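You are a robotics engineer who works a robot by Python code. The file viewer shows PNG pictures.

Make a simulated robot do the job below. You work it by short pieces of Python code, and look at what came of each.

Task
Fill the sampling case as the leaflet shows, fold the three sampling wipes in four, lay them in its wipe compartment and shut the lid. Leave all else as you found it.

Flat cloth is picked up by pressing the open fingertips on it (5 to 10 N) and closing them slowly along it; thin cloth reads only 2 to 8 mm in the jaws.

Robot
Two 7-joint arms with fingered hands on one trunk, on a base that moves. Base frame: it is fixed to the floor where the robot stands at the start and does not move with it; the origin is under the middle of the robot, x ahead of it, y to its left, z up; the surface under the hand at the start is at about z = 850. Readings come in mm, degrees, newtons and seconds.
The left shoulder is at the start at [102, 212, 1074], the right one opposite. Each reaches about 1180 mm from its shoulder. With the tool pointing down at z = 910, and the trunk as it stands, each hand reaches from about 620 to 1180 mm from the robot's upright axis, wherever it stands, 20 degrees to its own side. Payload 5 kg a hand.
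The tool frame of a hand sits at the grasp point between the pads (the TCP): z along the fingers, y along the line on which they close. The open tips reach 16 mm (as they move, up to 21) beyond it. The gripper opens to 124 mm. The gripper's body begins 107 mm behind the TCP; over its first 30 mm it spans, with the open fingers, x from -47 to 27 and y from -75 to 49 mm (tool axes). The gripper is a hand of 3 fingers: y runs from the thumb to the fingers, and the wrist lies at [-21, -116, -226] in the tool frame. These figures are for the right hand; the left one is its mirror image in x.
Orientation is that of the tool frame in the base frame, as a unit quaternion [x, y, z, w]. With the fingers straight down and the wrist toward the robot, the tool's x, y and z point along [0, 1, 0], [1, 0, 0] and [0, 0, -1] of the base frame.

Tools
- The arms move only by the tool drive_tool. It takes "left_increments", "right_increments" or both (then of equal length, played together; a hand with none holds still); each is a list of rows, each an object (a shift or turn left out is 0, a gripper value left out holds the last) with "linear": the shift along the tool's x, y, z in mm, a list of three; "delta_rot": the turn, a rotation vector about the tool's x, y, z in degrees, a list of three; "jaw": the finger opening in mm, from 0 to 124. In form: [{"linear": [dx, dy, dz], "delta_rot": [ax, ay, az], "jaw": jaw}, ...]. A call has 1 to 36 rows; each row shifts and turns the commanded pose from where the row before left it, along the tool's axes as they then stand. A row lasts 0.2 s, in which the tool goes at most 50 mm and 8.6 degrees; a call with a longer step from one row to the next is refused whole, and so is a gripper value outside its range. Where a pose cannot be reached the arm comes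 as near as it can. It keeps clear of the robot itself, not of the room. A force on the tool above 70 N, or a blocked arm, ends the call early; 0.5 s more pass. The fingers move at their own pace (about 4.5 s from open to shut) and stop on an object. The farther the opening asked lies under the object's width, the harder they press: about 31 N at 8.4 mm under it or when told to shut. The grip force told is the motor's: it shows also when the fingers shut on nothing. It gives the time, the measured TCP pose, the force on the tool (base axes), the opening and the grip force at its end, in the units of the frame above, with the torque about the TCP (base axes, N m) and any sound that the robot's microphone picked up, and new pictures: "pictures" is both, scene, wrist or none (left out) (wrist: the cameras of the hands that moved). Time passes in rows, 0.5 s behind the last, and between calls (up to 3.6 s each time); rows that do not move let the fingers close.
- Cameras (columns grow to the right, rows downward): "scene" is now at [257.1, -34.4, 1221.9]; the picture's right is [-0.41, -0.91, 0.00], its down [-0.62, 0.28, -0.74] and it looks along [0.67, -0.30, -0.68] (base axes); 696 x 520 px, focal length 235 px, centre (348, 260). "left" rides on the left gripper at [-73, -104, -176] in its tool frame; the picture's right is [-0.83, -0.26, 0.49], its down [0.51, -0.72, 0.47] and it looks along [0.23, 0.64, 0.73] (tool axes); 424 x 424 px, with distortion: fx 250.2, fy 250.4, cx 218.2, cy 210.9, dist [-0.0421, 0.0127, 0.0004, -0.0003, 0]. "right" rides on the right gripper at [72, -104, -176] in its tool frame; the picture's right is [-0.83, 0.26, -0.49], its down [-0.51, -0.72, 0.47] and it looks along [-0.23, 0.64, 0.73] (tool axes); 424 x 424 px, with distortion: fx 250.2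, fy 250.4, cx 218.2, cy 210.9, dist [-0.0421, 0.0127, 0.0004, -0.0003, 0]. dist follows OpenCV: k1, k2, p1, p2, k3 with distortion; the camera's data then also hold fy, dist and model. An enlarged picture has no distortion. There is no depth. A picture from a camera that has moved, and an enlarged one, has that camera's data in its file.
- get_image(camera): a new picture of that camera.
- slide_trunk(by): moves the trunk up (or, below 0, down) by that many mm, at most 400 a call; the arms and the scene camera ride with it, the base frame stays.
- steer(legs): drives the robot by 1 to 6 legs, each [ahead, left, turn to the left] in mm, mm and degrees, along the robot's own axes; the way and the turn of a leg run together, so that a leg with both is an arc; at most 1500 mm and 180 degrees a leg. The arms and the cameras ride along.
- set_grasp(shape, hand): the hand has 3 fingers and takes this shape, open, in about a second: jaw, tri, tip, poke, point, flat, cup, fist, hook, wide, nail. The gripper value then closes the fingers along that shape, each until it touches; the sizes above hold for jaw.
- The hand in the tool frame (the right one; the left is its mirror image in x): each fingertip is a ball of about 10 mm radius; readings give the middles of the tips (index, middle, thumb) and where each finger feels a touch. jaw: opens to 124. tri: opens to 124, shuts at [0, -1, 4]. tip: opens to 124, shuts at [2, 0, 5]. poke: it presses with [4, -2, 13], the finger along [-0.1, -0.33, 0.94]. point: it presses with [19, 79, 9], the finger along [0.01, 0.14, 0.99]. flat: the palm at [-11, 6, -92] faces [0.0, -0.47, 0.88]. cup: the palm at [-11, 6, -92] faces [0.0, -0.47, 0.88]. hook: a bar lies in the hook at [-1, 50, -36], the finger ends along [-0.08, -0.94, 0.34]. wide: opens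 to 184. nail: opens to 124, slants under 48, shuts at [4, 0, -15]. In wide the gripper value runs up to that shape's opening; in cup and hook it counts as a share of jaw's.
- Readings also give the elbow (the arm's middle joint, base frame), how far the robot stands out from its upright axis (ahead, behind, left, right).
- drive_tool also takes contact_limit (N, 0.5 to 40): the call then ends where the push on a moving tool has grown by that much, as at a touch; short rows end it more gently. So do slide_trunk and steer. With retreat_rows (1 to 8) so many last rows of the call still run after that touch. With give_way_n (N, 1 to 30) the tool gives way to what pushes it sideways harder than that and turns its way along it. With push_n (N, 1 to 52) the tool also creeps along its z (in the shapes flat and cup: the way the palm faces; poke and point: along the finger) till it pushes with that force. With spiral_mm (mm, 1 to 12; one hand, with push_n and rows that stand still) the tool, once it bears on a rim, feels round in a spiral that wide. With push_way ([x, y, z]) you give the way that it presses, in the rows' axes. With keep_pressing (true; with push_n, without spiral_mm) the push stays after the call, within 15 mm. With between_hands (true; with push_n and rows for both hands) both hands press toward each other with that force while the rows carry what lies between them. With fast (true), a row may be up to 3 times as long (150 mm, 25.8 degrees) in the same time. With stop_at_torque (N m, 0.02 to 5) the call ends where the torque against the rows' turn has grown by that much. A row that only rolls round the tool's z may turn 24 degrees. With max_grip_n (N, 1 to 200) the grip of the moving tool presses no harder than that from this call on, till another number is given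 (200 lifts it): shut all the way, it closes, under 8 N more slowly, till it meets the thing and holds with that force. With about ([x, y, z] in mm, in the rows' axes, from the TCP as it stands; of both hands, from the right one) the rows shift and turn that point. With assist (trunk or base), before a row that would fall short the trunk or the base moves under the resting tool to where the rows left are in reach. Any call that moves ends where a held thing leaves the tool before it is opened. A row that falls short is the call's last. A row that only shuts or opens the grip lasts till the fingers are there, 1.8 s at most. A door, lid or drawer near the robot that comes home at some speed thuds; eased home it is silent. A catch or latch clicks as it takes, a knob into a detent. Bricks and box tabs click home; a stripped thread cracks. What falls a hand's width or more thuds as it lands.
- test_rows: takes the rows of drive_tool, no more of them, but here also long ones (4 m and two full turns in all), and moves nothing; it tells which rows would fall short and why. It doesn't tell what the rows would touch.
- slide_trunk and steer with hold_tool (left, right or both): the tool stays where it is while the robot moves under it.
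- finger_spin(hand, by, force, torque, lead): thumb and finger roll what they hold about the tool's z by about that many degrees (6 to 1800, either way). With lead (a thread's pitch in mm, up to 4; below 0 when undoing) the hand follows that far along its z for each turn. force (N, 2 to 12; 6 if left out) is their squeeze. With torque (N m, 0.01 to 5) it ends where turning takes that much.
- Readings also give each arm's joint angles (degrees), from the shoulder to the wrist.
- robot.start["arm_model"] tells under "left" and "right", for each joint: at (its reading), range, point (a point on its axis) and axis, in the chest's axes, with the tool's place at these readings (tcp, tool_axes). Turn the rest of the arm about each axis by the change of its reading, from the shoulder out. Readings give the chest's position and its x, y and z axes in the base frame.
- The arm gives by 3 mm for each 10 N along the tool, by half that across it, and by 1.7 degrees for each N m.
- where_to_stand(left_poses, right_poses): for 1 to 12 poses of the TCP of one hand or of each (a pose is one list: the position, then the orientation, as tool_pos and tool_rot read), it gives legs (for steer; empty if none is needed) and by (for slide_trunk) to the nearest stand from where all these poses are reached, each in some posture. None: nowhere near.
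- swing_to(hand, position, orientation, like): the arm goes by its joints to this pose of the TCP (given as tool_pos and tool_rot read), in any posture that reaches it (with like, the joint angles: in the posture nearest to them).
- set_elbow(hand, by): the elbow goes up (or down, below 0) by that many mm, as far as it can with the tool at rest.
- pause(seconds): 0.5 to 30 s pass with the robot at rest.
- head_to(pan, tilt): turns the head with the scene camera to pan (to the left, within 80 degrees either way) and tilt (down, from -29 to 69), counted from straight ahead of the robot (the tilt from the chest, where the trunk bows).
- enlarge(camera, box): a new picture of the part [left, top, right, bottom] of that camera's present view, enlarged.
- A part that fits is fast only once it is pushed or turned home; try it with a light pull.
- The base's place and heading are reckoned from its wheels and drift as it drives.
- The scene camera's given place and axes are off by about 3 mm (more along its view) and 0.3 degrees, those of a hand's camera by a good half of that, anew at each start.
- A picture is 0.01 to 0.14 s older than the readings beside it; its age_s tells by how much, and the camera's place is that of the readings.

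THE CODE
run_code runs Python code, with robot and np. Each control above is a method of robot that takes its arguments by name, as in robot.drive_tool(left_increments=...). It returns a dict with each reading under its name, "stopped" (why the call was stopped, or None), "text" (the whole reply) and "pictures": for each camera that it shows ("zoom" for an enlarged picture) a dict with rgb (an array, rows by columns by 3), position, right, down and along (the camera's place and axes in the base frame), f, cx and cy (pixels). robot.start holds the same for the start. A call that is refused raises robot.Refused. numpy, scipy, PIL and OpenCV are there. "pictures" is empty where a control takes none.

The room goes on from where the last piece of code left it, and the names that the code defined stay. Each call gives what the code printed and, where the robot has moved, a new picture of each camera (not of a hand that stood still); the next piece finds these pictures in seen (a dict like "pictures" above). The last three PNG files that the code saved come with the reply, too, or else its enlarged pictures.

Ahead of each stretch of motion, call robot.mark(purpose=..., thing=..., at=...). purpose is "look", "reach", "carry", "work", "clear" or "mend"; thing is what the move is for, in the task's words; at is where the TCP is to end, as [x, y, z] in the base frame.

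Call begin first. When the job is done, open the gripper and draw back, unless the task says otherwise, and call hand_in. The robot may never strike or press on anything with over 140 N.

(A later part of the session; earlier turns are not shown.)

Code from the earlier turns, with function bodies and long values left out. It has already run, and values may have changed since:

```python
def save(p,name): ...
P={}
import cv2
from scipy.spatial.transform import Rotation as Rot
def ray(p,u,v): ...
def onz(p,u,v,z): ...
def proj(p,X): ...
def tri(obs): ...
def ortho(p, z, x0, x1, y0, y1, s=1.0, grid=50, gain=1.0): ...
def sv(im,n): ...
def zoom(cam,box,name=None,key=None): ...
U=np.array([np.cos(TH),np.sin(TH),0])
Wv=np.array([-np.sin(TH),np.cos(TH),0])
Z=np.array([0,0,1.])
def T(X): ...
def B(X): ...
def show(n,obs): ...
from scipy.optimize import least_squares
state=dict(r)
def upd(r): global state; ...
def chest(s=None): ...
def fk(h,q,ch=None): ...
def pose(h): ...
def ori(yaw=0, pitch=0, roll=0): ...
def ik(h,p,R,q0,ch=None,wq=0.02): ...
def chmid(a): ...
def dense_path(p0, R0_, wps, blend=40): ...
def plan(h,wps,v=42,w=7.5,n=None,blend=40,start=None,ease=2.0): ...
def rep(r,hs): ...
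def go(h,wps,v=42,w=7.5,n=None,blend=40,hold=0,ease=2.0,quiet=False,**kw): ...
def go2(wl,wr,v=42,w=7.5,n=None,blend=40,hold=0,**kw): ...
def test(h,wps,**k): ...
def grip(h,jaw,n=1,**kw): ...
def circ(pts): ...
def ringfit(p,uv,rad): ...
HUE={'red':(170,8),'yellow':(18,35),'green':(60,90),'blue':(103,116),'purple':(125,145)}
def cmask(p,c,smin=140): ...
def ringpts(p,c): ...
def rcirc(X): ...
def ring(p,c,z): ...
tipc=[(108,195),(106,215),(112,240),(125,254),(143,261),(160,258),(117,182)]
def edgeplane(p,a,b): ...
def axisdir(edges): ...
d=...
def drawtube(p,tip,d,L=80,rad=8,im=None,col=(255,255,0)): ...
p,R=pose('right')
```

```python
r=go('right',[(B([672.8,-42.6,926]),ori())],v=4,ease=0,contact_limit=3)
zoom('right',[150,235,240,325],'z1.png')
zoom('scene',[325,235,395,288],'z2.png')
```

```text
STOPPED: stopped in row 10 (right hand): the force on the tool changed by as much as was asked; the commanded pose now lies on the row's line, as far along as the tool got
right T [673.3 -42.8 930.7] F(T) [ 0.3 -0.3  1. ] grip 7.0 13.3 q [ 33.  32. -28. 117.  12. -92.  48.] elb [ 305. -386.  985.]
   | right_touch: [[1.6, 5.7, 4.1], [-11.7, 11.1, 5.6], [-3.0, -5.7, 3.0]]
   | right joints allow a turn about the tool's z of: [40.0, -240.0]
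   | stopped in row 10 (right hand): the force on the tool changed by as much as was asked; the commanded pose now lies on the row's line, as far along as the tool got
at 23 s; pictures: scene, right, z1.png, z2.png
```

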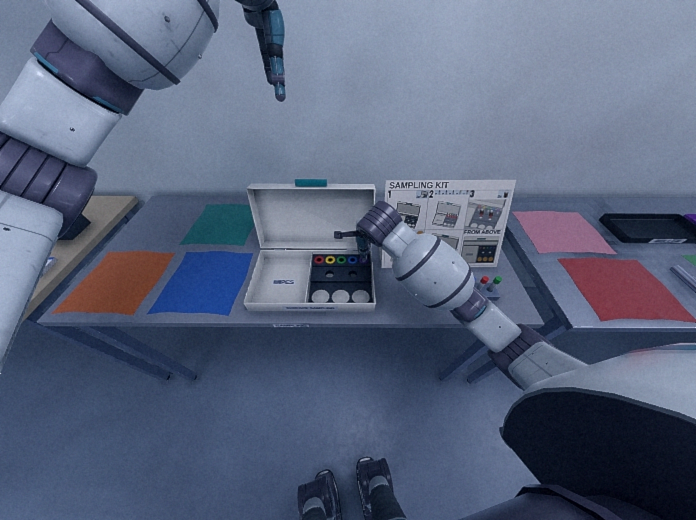

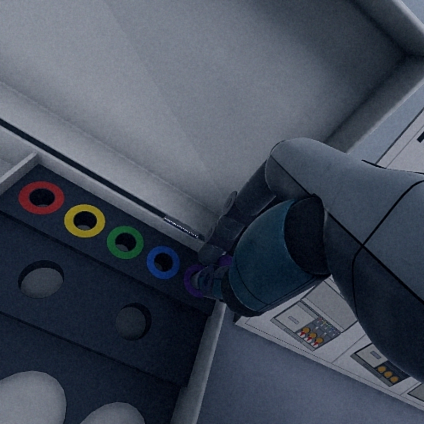

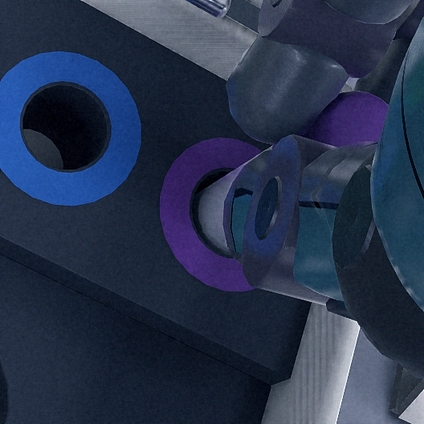

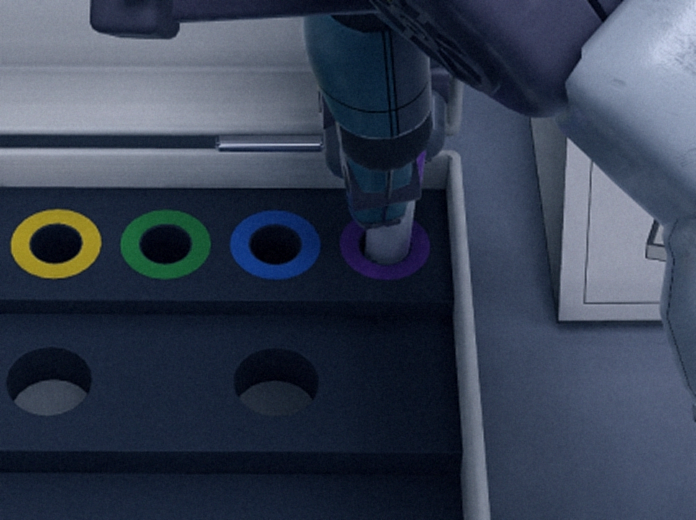

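```python
robot.mark(purpose='clear',thing='purple tube',at=B([668,-43,965]).tolist())
r=grip('right',26,0)
zoom('scene',[325,235,395,288],'z1.png')
robot.mark(purpose='reach',thing='blue tube',at=B([557.5,-373,934]).tolist())
r=go('right',[(B([672,-43,968]),ori(),None,12),(B([615,-85,990]),ori(),None,40),(B([557.5,-373,990]),ori(),44,30),(B([557.5,-373,934]),ori())])
zoom('right',[130,200,270,340],'z2.png','g2')
zoom('scene',[325,235,395,288],'z3.png')
```

```text
right T [673.2 -42.8 930.5] F(T) [ 0.3 -0.4 -0.1] grip 27.1 0.0 q [ 33.  32. -28. 117.  12. -92.  48.] elb [ 304. -387.  985.]
   | left_mean force: [-0.01, -0.13, 0.09]
   | right_mean force: [0.35, -0.34, 0.49]
   | right joints allow a turn about the tool's z of: [40.0, -240.0]
tips [[9.4, 22.6, 5.0], [-14.8, 23.8, 5.4], [0.5, -23.9, 4.4]]
right T [ 555.8 -372.2  934.2] F(T) [ 0.4 -0.3 -0.2] grip 42.2 0.0 q [-16.  48.  24. 129.  37. -72.  31.] elb [  51. -585. 1074.]
   | right joints allow a turn about the tool's z of: [60.0, -220.0]
at 28 s; pictures: scene, right, z1.png, z2.png, z3.png
```

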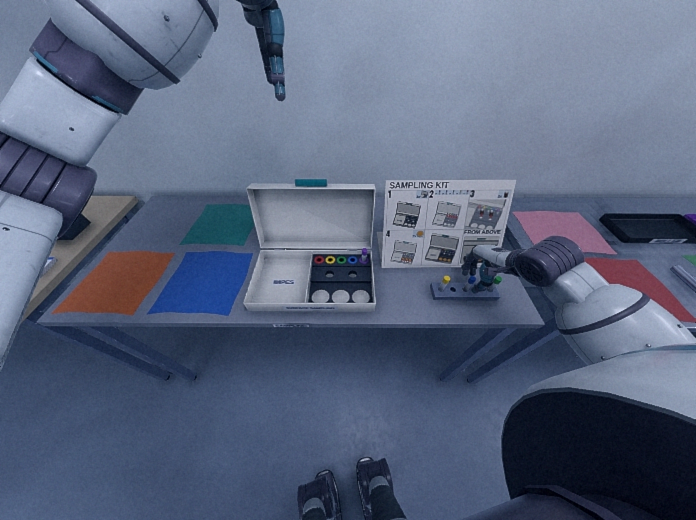

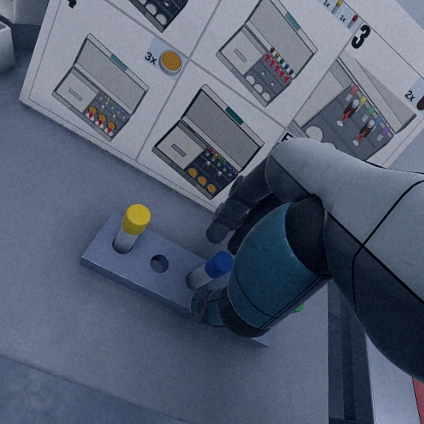

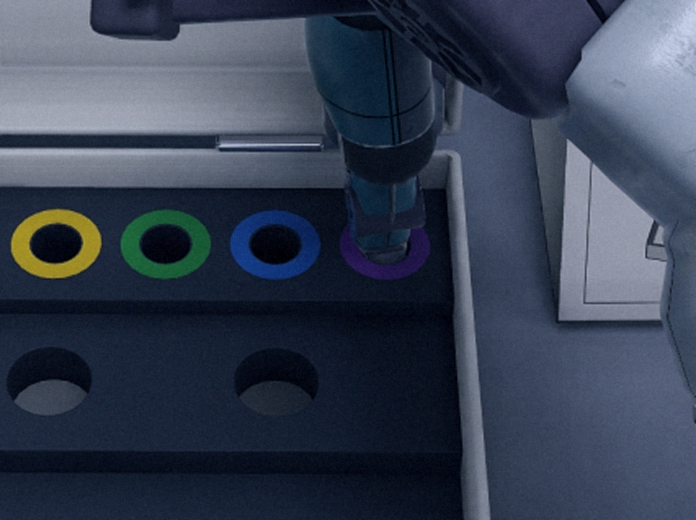

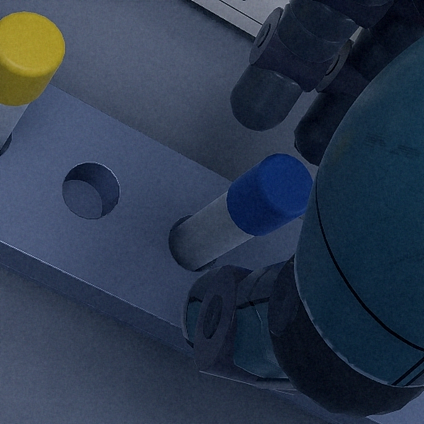

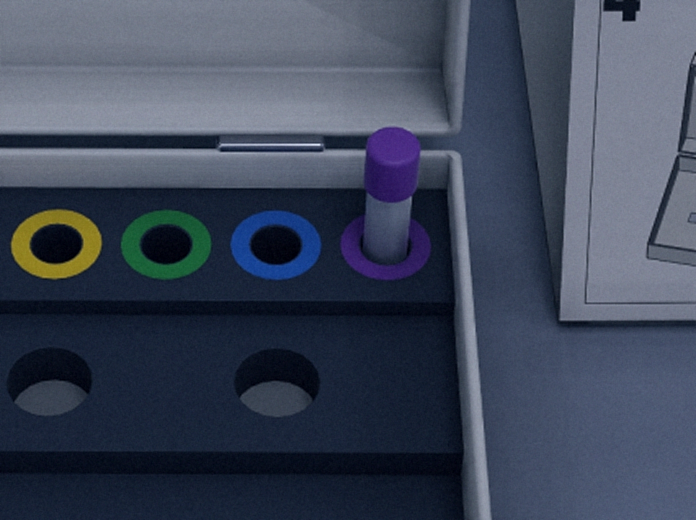

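```python
r=go('right',[(B([557.5,-374,934]),ori(),0)],hold=7,max_grip_n=14)
print(state['right_fingertips'],circ(state['right_touch']))
zoom('right',[130,200,270,340],'z2.png')
```

```text
right T [ 558.2 -374.   933.3] F(T) [0.8 0.  0.3] grip 7.0 9.7 q [-16.  48.  24. 129.  36. -71.  30.] elb [  50. -583. 1073.]
   | left_mean force: [-0.08, -0.22, 0.1]
   | right_mean force: [0.61, -0.25, 0.05]
   | right_touch: [[2.7, 6.3, 6.5], [-9.9, 6.8, 5.2], [-2.3, -10.1, 4.2]]
   | right joints allow a turn about the tool's z of: [60.0, -220.0]
[[8.2, 10.7, 4.8], [-15.8, 13.2, 5.5], [-1.3, -17.9, 3.0]] (array([-3.9, -0.7]), np.float64(9.577902528317866))
at 30 s; pictures: scene, right, z2.png
```

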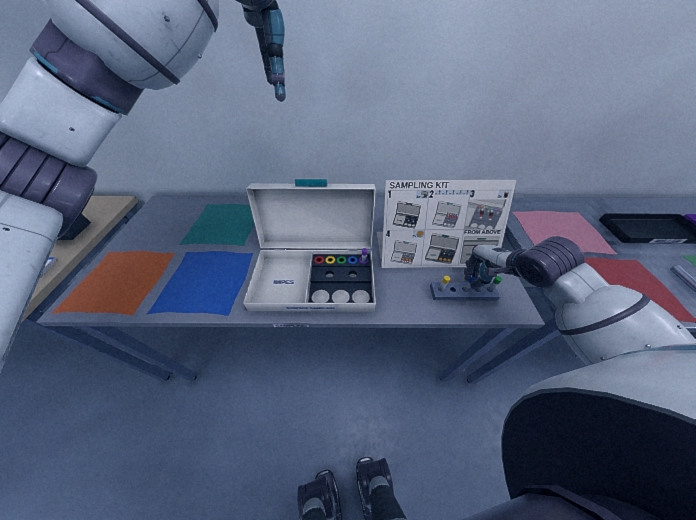

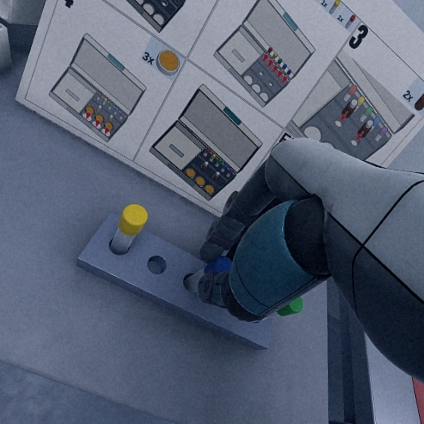

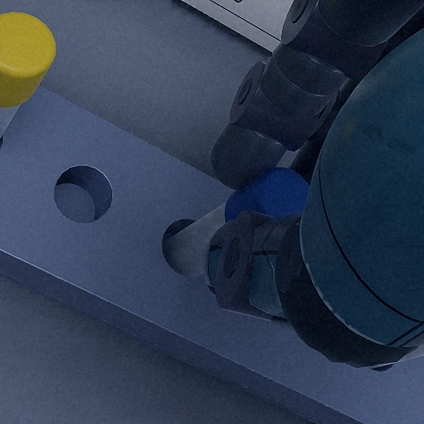

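```python
HT={'red':113.2,'yellow':73.6,'green':34.0,'blue':-5.7,'purple':-45.3}
def carry_tube(c):
    p=T(pose('right')[0]); w=HT[c]+1
    robot.mark(purpose='carry',thing=c+' tube',at=B([674,w,931]).tolist())
    r=go('right',[(B([p[0],p[1],1040]),ori(),None,45),(B([625,w-5,1030]),ori(),None,40),(B([673,w,990]),ori(),None,15),(B([674,w,964]),ori())])
    zoom('right',[150,235,240,325],'z1.png','t')
    uv=proj(P['H'],B([666,HT[c]+4.4,900]))
    zoom('scene',[uv[0]-30,uv[1]-24,uv[0]+30,uv[1]+21],'z2.png','s')
    print('ring hand',ring(P['t'],c,885),'scene',ring(P['s'],c,885))
carry_tube('blue')
```

```text
right T [673.4  -4.2 963.1] F(T) [ 0.4 -0.4 -0.4] grip 4.4 14.0 q [ 42.  33. -37. 117.  16. -96.  55.] elb [ 357. -382. 1019.]
   | right_touch: [[3.2, 4.8, 5.6], [-9.8, 7.0, 4.5], [-1.8, -8.6, 4.1]]
   | right joints allow a turn about the tool's z of: [30.0, -240.0]
ring hand (array([671.1,  -5.1]), np.float64(16.203591106515617)) scene (array([666.1,  -1.4]), np.float64(15.982442038718125))
at 33 s; pictures: scene, right, z1.png, z2.png
```

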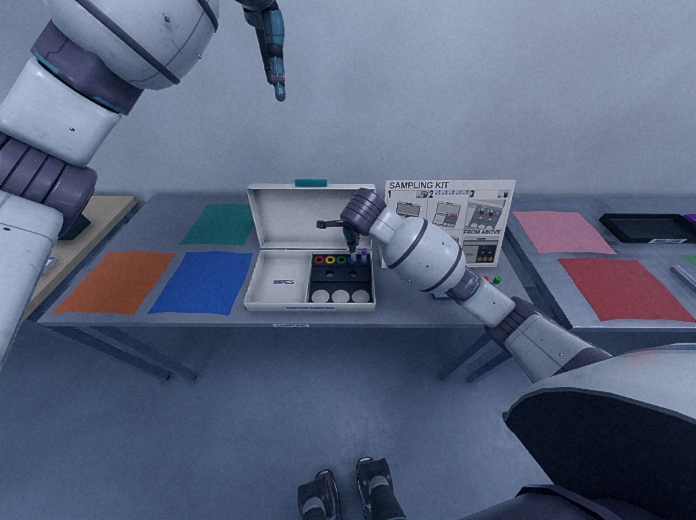

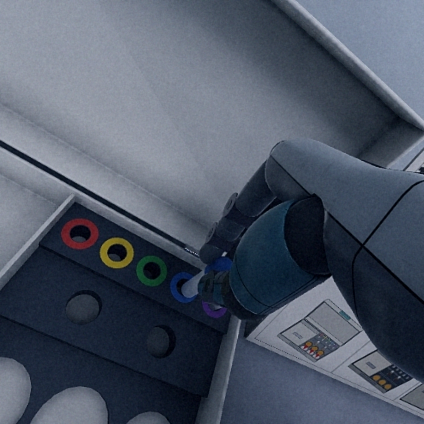

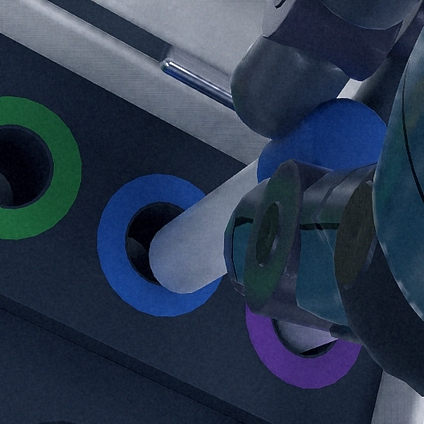

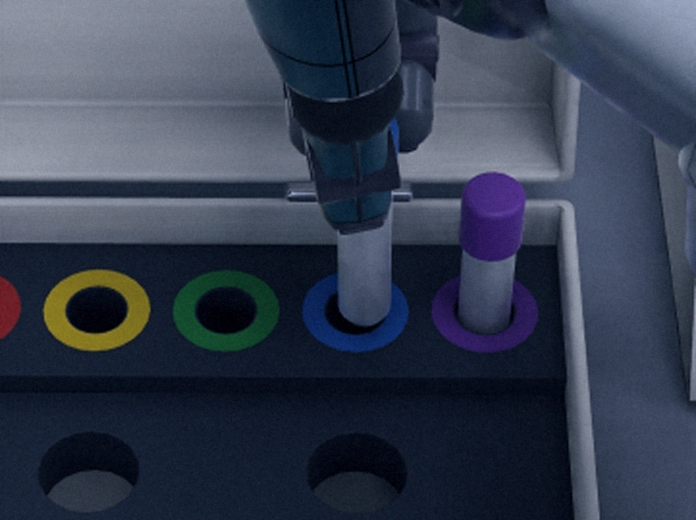

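```python
def fixcirc(X,r0):
    X=np.array(X)[:,:2]; c0,_=circ(X)
    return least_squares(lambda c:np.linalg.norm(X-c,axis=1)-r0,c0).x
def tipoff(c,hp,sp,dz=69):
    p=T(pose('right')[0]); hh=ring(P['t'],c,885)[0]; hs=ring(P['s'],c,885)[0]
    best=None
    for z in np.arange(p[2]-76,p[2]-62,1.0):
        a=fixcirc([T(onz(P['t'],u,v,z)) for u,v in hp],7.9)-hh; b=fixcirc([T(onz(P['s'],u,v,z)) for u,v in sp],8.0)-hs
        e=np.linalg.norm(a-b)
        if best is None or e<best[0]: best=(e,z,a,b)
    print('best',best,'below tcp',p[2]-best[1]); return (best[2]+best[3])/2
off=tipoff('blue',[(155,236),(149,255),(155,275),(167,289),(185,293),(200,290)],[(338,305),(346,320),(364,326),(382,321),(391,306)])
d=axisdir([(P['t'],(155,236),(257,160)),(P['t'],(200,290),(226,273)),(P['s'],(338,305),(337,235)),(P['s'],(391,306),(392,210))]); print(np.degrees(T(d)[:2]))
```

```text
best (np.float64(0.4374599549646411), np.float64(893.1), array([-4.3, -2.9]), array([-4.5, -2.5])) below tcp 70.0
[2.5 1. ]
at 33 s; pictures: none, as the robot has not moved
```

```python
def insert_tube(c,off,d,dz=70):
    p,R=pose('right'); hh=ring(P['t'],c,885)[0]
    tip=B([*(hh+off),T(p)[2]-dz])
    ax=np.cross(d,Z); Q=Rot.from_rotvec(ax).as_matrix()
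    t1=B([*hh,888.5]); p1=t1+Q@(p-tip); R1=Q@R
    go('right',[(p1,R1)],v=4,w=2,quiet=True)
    r=go('right',[(p1-Z*33,R1)],v=4,ease=0,contact_limit=3)
    zoom('right',[150,235,240,325],'z1.png')
    return r
r=insert_tube('blue',off,d)
```

```text
STOPPED: stopped in row 9 (right hand): the force on the tool changed by as much as was asked; the commanded pose now lies on the row's line, as far along as the tool got
right T [675.5  -2.8 929.9] F(T) [ 0.3 -0.2  0.6] grip 4.8 14.0 q [ 38.  34. -38. 116.  12. -91.  56.] elb [ 337. -389. 1007.]
   | right_touch: [[2.4, 5.0, 4.5], [-9.6, 6.8, 5.1], [-2.0, -8.2, 4.3]]
   | right joints allow a turn about the tool's z of: [40.0, -240.0]
   | stopped in row 9 (right hand): the force on the tool changed by as much as was asked; the commanded pose now lies on the row's line, as far along as the tool got
at 37 s; pictures: scene, right, z1.png
```

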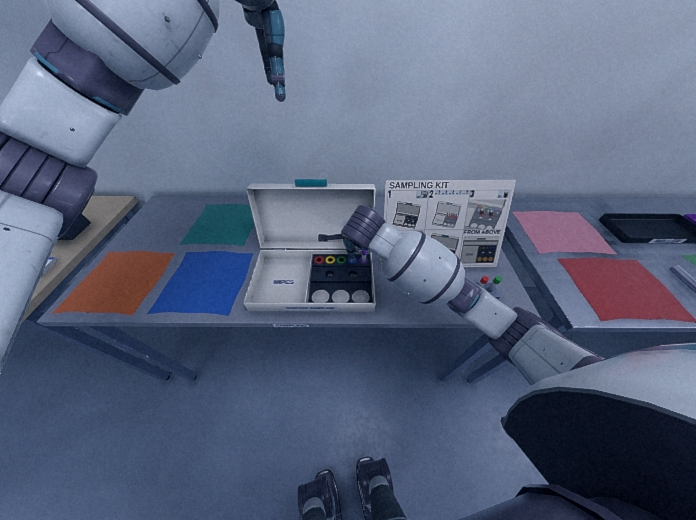

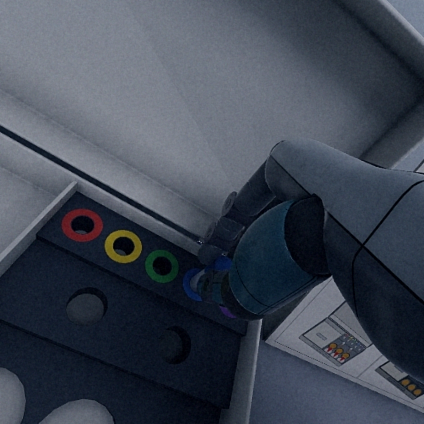

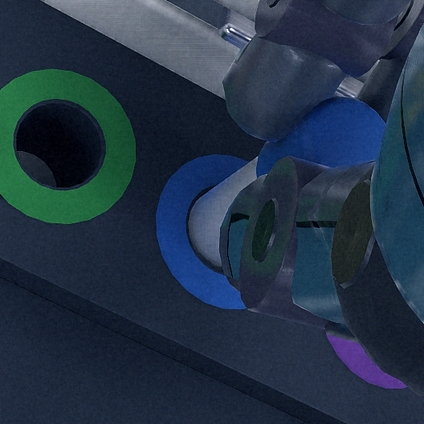

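```python
RW={'yellow':-293.3,'red':-413,'green':-452.9}
def release_tube(c):
    p,R=pose('right')
    robot.mark(purpose='clear',thing=c+' tube',at=(p+Z*38).tolist())
    upd(robot.drive_tool(right_increments=[{'jaw':26.}]))
def fetch_tube(c):
    p,R=pose('right'); t=T(p); w=RW[c]-1
    robot.mark(purpose='reach',thing=c+' tube',at=B([557.5,w,934]).tolist())
    r=go('right',[(B([t[0]-1,t[1],972]),R,None,12),(B([612,min(t[1]-50,-20),990]),ori(),None,40),(B([557.5,w,990]),ori(),44,30),(B([557.5,w,934]),ori())])
    zoom('right',[130,200,270,340],'z2.png','g2')
release_tube('blue'); fetch_tube('green')
zoom('scene',[325,235,395,288],'z3.png')
```

```text
right T [ 559.5 -455.2  933. ] F(T) [ 0.6 -0.4 -0.2] grip 43.6 0.1 q [-26.  52.  34. 122.  46. -63.  24.] elb [  24. -612. 1119.]
   | right joints allow a turn about the tool's z of: [70.0, -210.0]
at 42 s; pictures: scene, right, z2.png, z3.png
```

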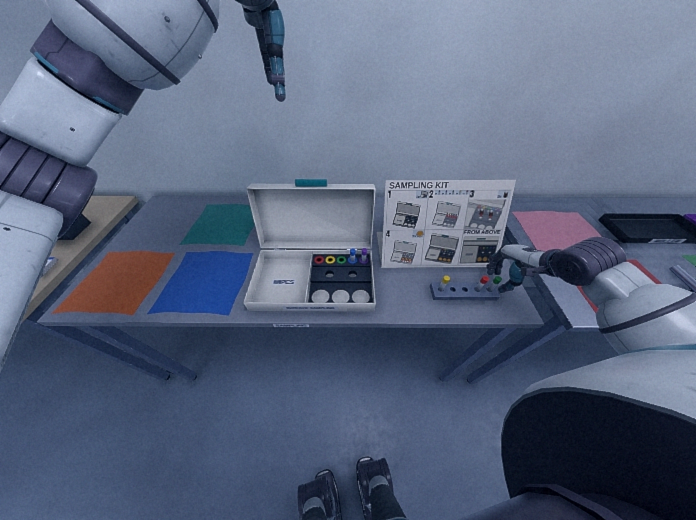

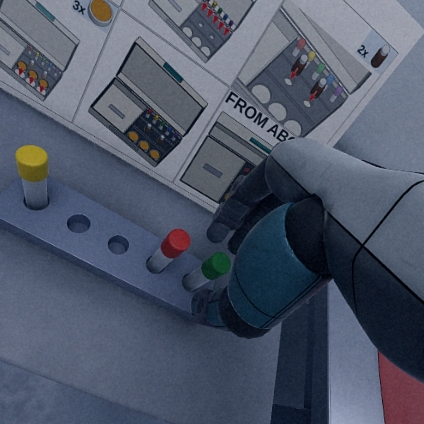

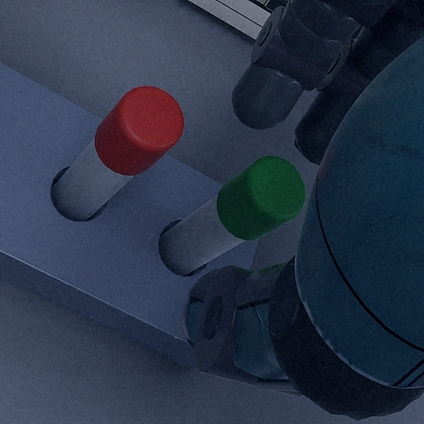

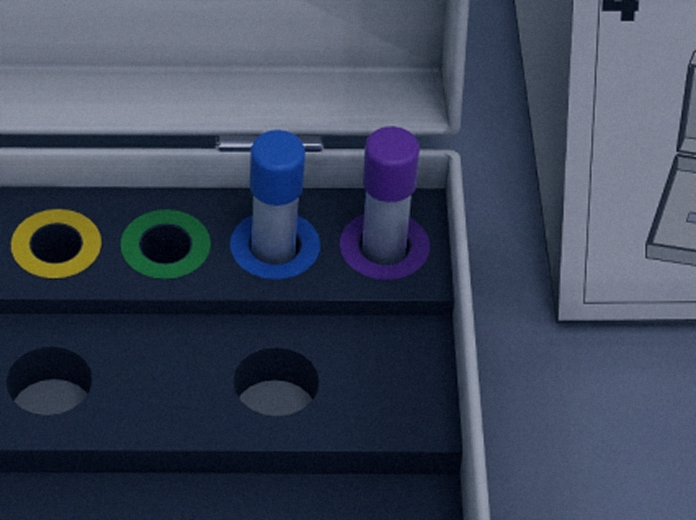

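```python
def close_tube(du=0,dw=0):
    p,R=pose('right')
    r=go('right',[(p+U*du+Wv*dw,R,0)],hold=7,max_grip_n=14)
    t=r.get('right_touch'); 
    c,rr=circ(t); print(c,rr); return all(x is not None for x in t) and len(t)==3 and 8<rr<12
if close_tube(-1.5,0): carry_tube('green')
```

```text
right T [ 558.2 -455.   933.1] F(T) [ 0.6 -0.3 -0.2] grip 8.8 10.5 q [-26.  52.  34. 123.  46. -63.  24.] elb [  23. -611. 1119.]
   | left_mean force: [0.14, -0.24, 0.01]
   | right_mean force: [0.38, -0.3, -0.02]
   | right_touch: [[5.6, 6.0, 5.1], [-8.2, 4.9, 4.2], [-1.7, -11.3, 3.0]]
   | right joints allow a turn about the tool's z of: [70.0, -210.0]
[-0.7 -1.5] 9.833676883259248
right T [675.1  35.5 965.2] F(T) [0.5 0.2 0. ] grip 7.9 10.1 q [ 47.  32. -43. 114.  16. -97.  59.] elb [ 383. -360. 1033.]
   | right_touch: [[5.8, 7.2, 4.9], [-8.7, 3.8, 3.6], [-1.1, -9.7, 3.5]]
   | right joints allow a turn about the tool's z of: [30.0, -240.0]
ring hand (array([671.1,  35.1]), np.float64(16.108251214053894)) scene (array([666.2,  38.2]), np.float64(15.84516262426732))
at 49 s; pictures: scene, right, z1.png, z2.png
```

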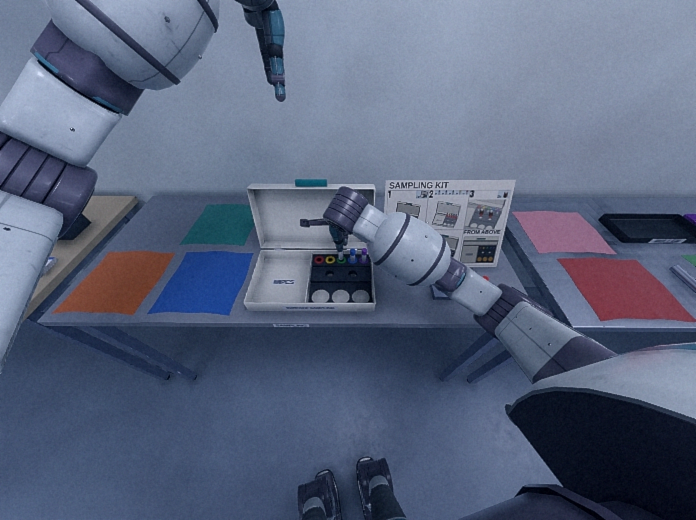

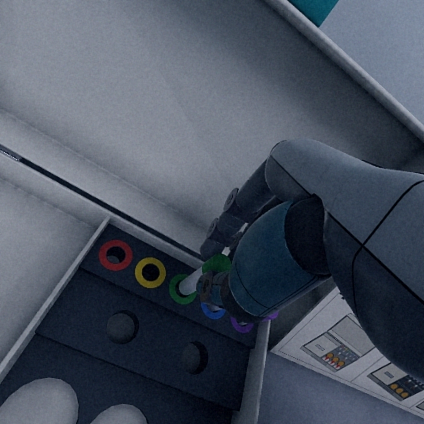

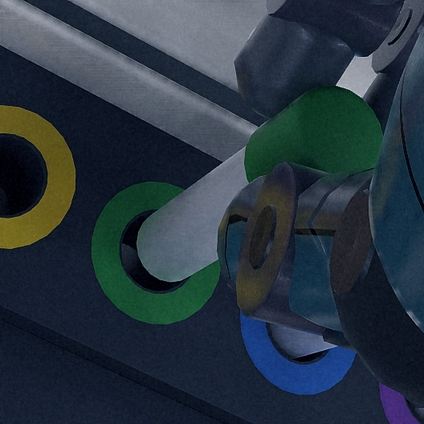

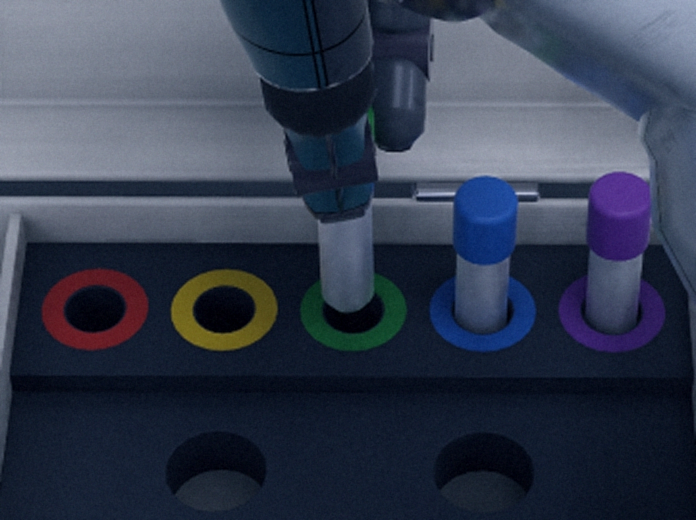

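```python
off=tipoff('green',[(146,220),(137,240),(141,262),(153,277),(170,282),(186,279)],[(320,292),(328,307),(346,313),(364,308),(374,292)])
d=axisdir([(P['t'],(146,220),(245,148)),(P['t'],(186,279),(218,259)),(P['s'],(320,292),(318,222)),(P['s'],(374,292),(373,212))]); print(np.degrees(T(d)[:2]))
if np.linalg.norm(off)<6 and np.degrees(np.linalg.norm(d[:2]))<5: r=insert_tube('green',off,d)
```

```text
best (np.float64(0.6782594350002525), np.float64(896.2), array([-2.2,  1.2]), array([-2.5,  1.8])) below tcp 69.0
[ 2.4 -0.5]
STOPPED: stopped in row 9 (right hand): the force on the tool changed by as much as was asked; the commanded pose now lies on the row's line, as far along as the tool got
right T [675.3  34.8 928.7] F(T) [ 0.1 -0.2  0.6] grip 8.8 11.2 q [ 44.  32. -45. 114.  11. -93.  61.] elb [ 365. -367. 1020.]
   | right_touch: [[5.3, 6.7, 4.6], [-8.9, 4.9, 3.8], [-1.3, -9.8, 2.9]]
   | right joints allow a turn about the tool's z of: [80.0, -240.0]
   | stopped in row 9 (right hand): the force on the tool changed by as much as was asked; the commanded pose now lies on the row's line, as far along as the tool got
at 52 s; pictures: scene, right, z1.png
```

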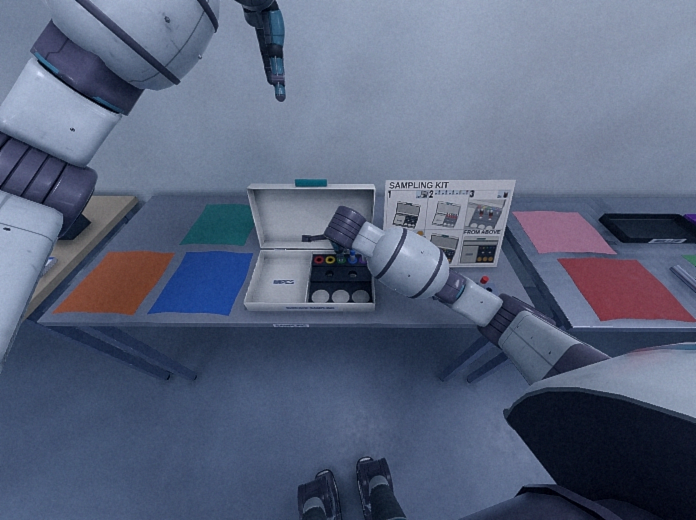

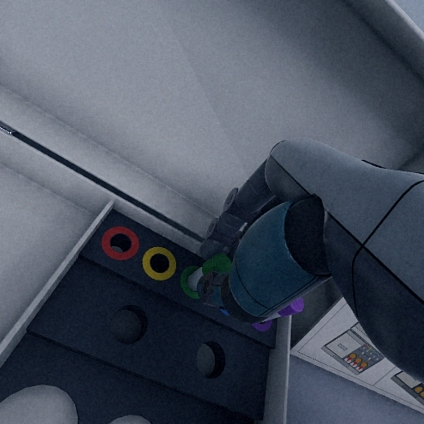

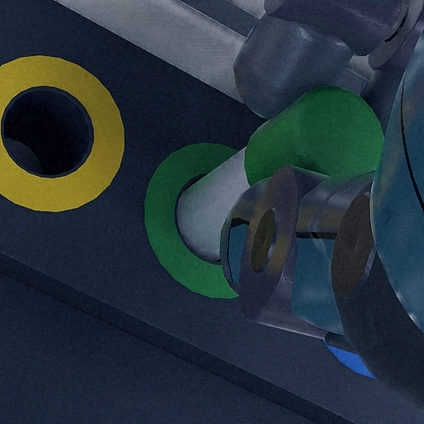

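```python
release_tube('green'); fetch_tube('yellow')
zoom('scene',[315,235,385,288],'z3.png')
```

```text
right T [ 557.9 -293.6  934.8] F(T) [ 0.2 -0.   0.6] grip 42.7 0.0 q [ -2.  88. -17. 133.  28. -56.  79.] elb [ 216. -657. 1327.]
   | right joints allow a turn about the tool's z of: [60.0, -340.0]
at 57 s; pictures: scene, right, z2.png, z3.png
```

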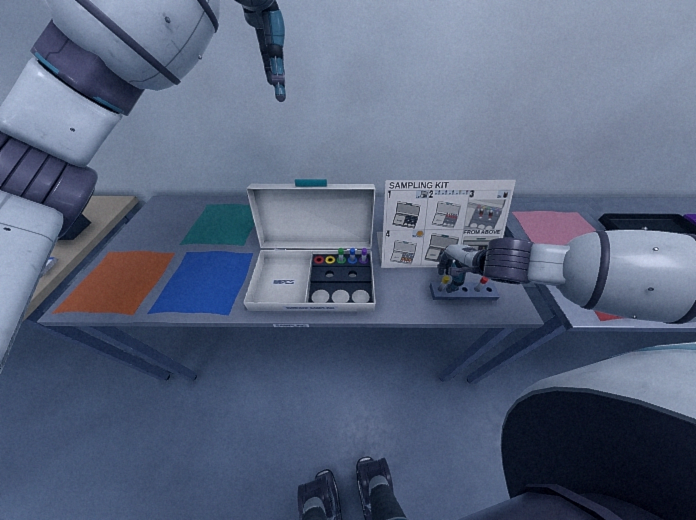

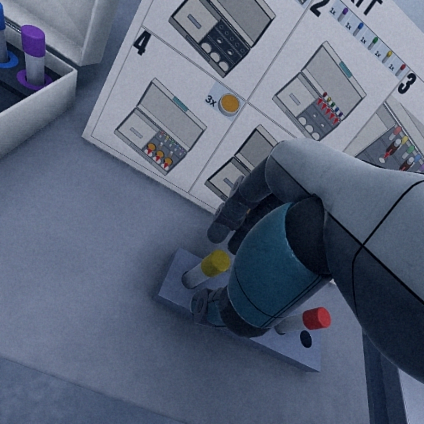

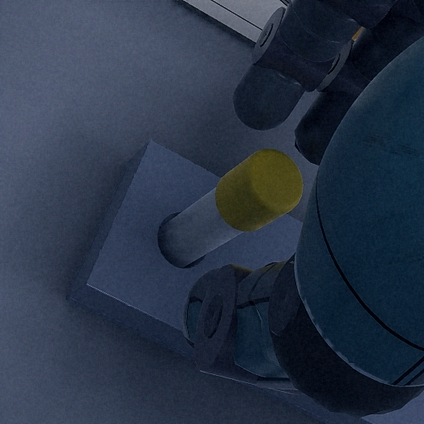

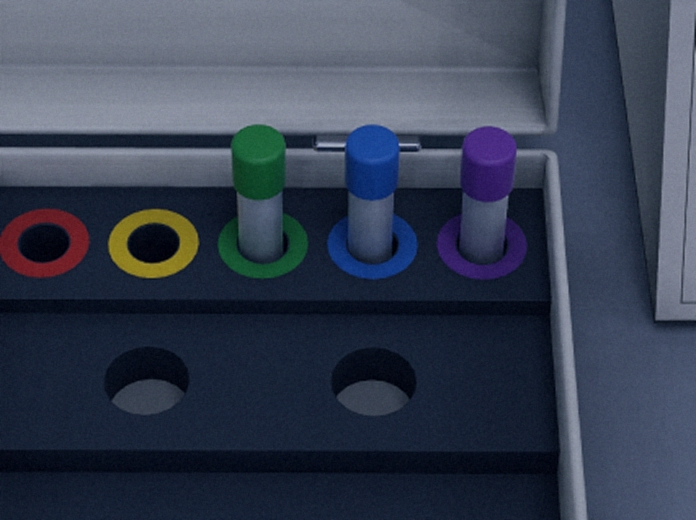

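```python
if close_tube(-0.5,2.5): carry_tube('yellow')
```

```text
right T [ 557.8 -292.   935. ] F(T) [1.  0.  0.2] grip 11.2 14.2 q [ -1.  87. -17. 133.  28. -57.  79.] elb [ 214. -657. 1322.]
   | left_mean force: [-0.06, -0.03, 0.1]
   | right_mean force: [0.78, -0.19, 0.44]
   | right_touch: [[2.5, 5.8, 6.2], [-9.9, 6.5, 4.8], [-1.9, -9.7, 2.4]]
   | right joints allow a turn about the tool's z of: [60.0, -340.0]
[-4.1 -0.7] 9.257361376341036
right T [673.7  74.8 964.1] F(T) [ 0.7 -0.2  0.3] grip 9.0 10.1 q [ 62.  36. -63. 112.  25. -94.  74.] elb [ 447. -368. 1113.]
   | right_touch: [[3.6, 6.6, 4.7], [-11.5, 7.8, 5.8], [-1.6, -9.1, 2.6]]
   | right joints allow a turn about the tool's z of: [90.0, -240.0]
ring hand (array([671.9,  75.5]), np.float64(15.955920872257096)) scene (array([666.4,  77.9]), np.float64(15.743557356147265))
at 64 s; pictures: scene, right, z1.png, z2.png
```

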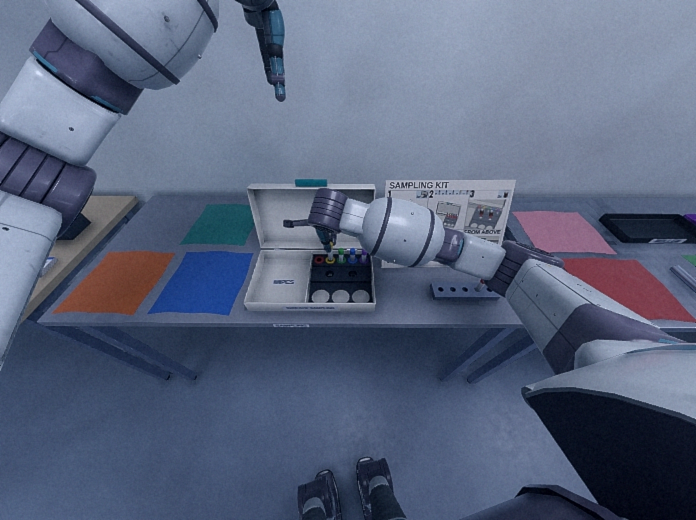

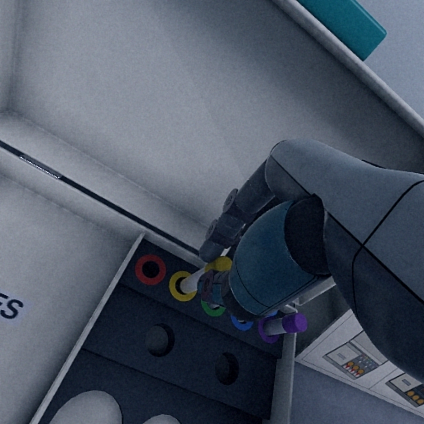

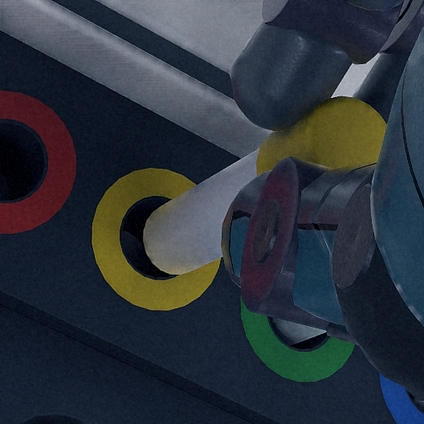

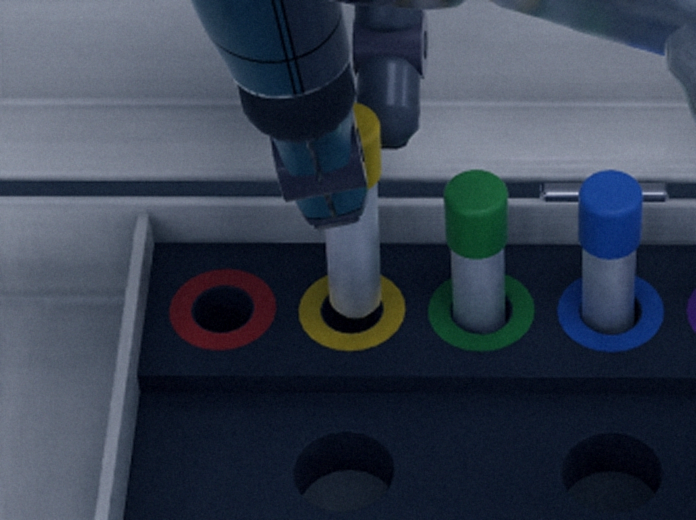

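```python
off=tipoff('yellow',[(153,211),(144,230),(147,252),(158,268),(176,275),(192,271)],[(328,297),(336,312),(354,318),(373,312),(382,297)])
d=axisdir([(P['t'],(153,211),(255,151)),(P['t'],(192,271),(220,257)),(P['s'],(328,297),(325,230)),(P['s'],(382,297),(377,190))]); print(np.degrees(T(d)[:2]))
if np.linalg.norm(off)<6 and np.degrees(np.linalg.norm(d[:2]))<5: r=insert_tube('yellow',off,d)
```

```text
best (np.float64(0.23824798224222618), np.float64(893.1), array([-1.7, -1.6]), array([-1.9, -1.5])) below tcp 71.0
[-0.3 -1.6]
STOPPED: stopped in row 9 (right hand): the force on the tool changed by as much as was asked; the commanded pose now lies on the row's line, as far along as the tool got
right T [676.4  78.3 930.9] F(T) [ 0.5 -0.5  1.2] grip 9.0 12.7 q [ 60.  34. -64. 109.  22. -92.  74.] elb [ 443. -359. 1100.]
   | right_touch: [[3.9, 6.4, 4.7], [-11.2, 6.7, 5.1], [-1.8, -8.9, 3.1]]
   | right joints allow a turn about the tool's z of: [90.0, -240.0]
   | stopped in row 9 (right hand): the force on the tool changed by as much as was asked; the commanded pose now lies on the row's line, as far along as the tool got
at 68 s; pictures: scene, right, z1.png
```

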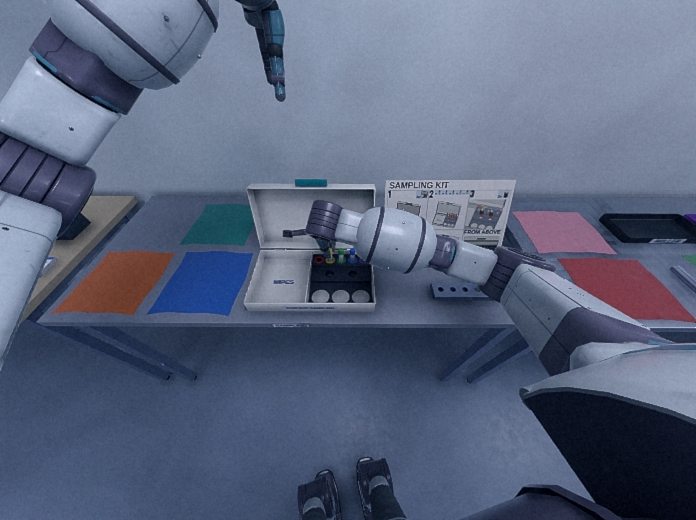

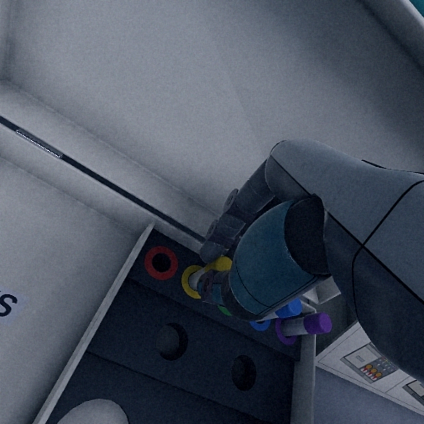

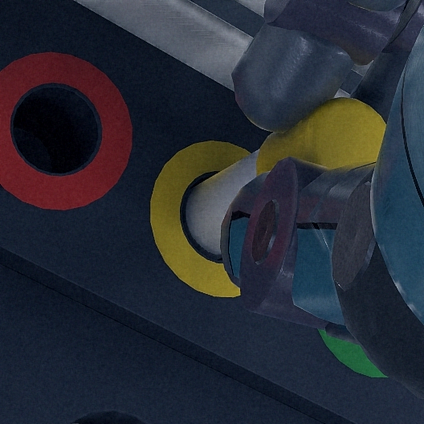

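```python
RW['red']=-411.5
release_tube('yellow'); fetch_tube('red')
zoom('scene',[305,235,385,295],'z3.png')
```

```text
right T [ 559.8 -413.6  933.5] F(T) [ 0.1 -0.5  0.2] grip 41.4 0.1 q [ 39. 101. -65. 126.  29. -36.  79.] elb [ 173. -665. 1423.]
   | right joints allow a turn about the tool's z of: [120.0, -30.0]
at 73 s; pictures: scene, right, z2.png, z3.png
```

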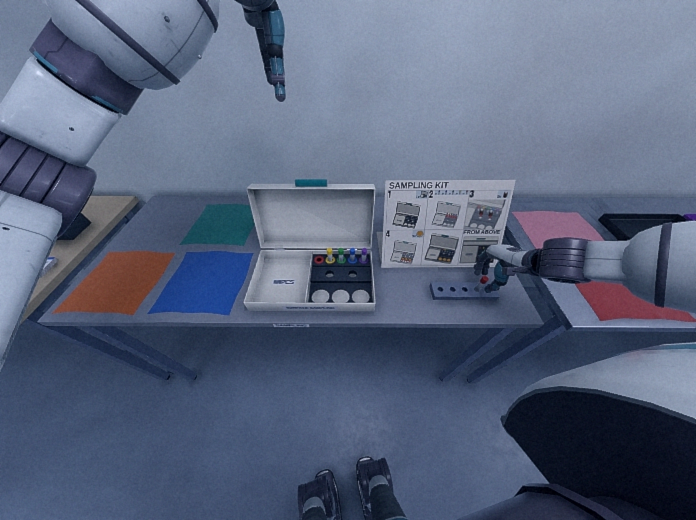

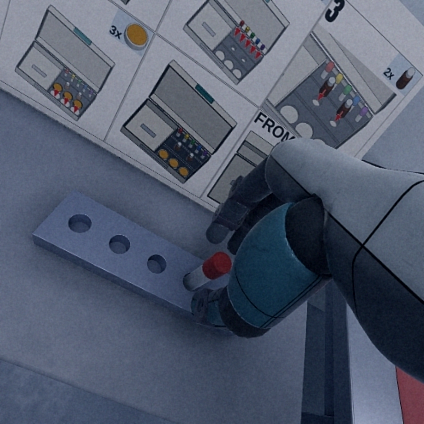

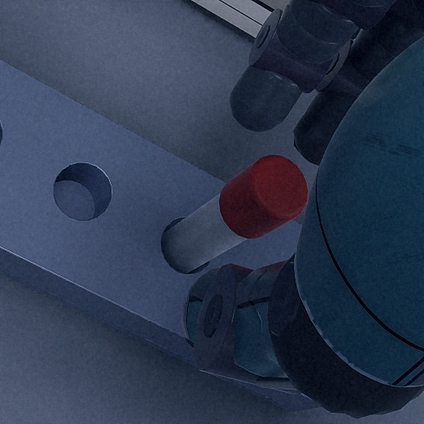

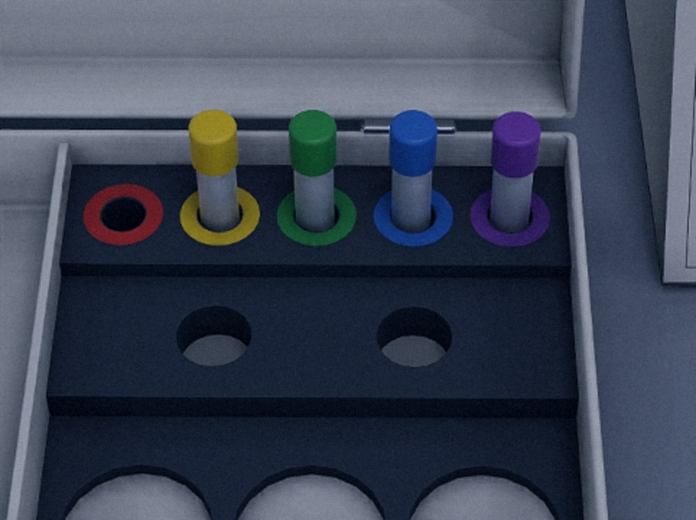

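```python
HT['red']=116
if close_tube(-1.5,0.7): carry_tube('red')
```

```text
right T [ 559.1 -412.5  932.9] F(T) [ 0.7 -0.2  0.7] grip 4.8 10.2 q [ 39. 101. -65. 126.  29. -36.  80.] elb [ 173. -665. 1423.]
   | left_mean force: [0.02, -0.15, -0.03]
   | right_mean force: [0.18, -0.39, 0.59]
   | right_touch: [[3.2, 5.5, 6.8], [-10.3, 6.8, 5.9], [-2.5, -10.0, 3.1]]
   | right joints allow a turn about the tool's z of: [120.0, -30.0]
[-4.2 -0.6] 9.574177512849761
right T [671.8 117.1 964.8] F(T) [0.7 0.3 0. ] grip 5.3 13.7 q [ 61.  30. -62. 109.  22. -96.  73.] elb [ 452. -324. 1096.]
   | right_touch: [[3.1, 4.5, 4.1], [-11.7, 7.2, 5.1], [-2.3, -9.1, 3.5]]
   | right joints allow a turn about the tool's z of: [30.0, -240.0]
ring hand (array([671.2, 115.5]), np.float64(15.888037289876378)) scene (array([666.2, 117.4]), np.float64(15.402328272345072))
at 79 s; pictures: scene, right, z1.png, z2.png
```

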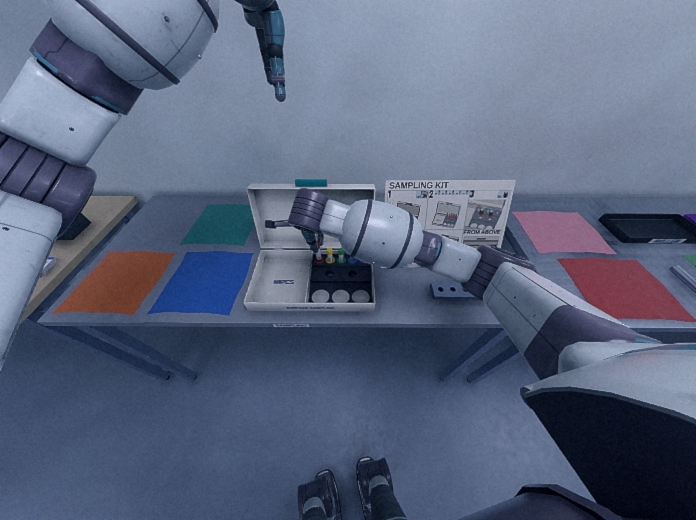

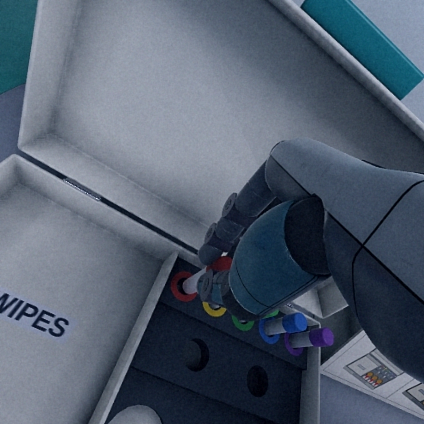

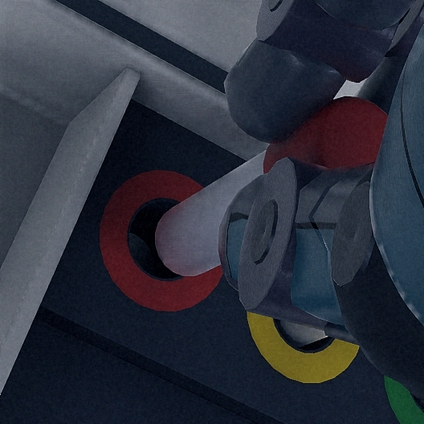

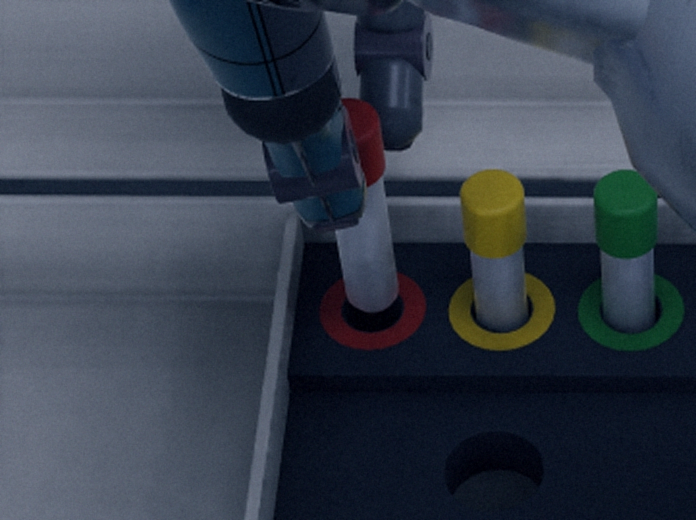

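```python
off=tipoff('red',[(163,214),(155,232),(158,253),(169,270),(186,276),(202,272)],[(345,294),(354,307),(372,312),(390,306),(398,291)])
d=axisdir([(P['t'],(163,214),(264,151)),(P['t'],(202,272),(219,263)),(P['s'],(345,294),(335,232)),(P['s'],(398,291),(383,183))]); print(np.degrees(T(d)[:2]))
if np.linalg.norm(off)<6 and np.degrees(np.linalg.norm(d[:2]))<5: r=insert_tube('red',off,d)
```

```text
best (np.float64(0.4288704278105106), np.float64(896.8), array([-2.6, -1.2]), array([-2.9, -0.8])) below tcp 68.0
[-1. -0.]
STOPPED: stopped in row 9 (right hand): the force on the tool changed by as much as was asked; the commanded pose now lies on the row's line, as far along as the tool got
right T [676.7 118.1 928.4] F(T) [ 0.7 -0.3  0.9] grip 5.5 14.3 q [ 59.  30. -62. 106.  21. -93.  73.] elb [ 443. -322. 1082.]
   | right_touch: [[3.6, 4.1, 5.4], [-10.8, 7.7, 5.3], [-3.0, -8.8, 2.8]]
   | right joints allow a turn about the tool's z of: [90.0, -240.0]
   | stopped in row 9 (right hand): the force on the tool changed by as much as was asked; the commanded pose now lies on the row's line, as far along as the tool got
at 83 s; pictures: scene, right, z1.png
```

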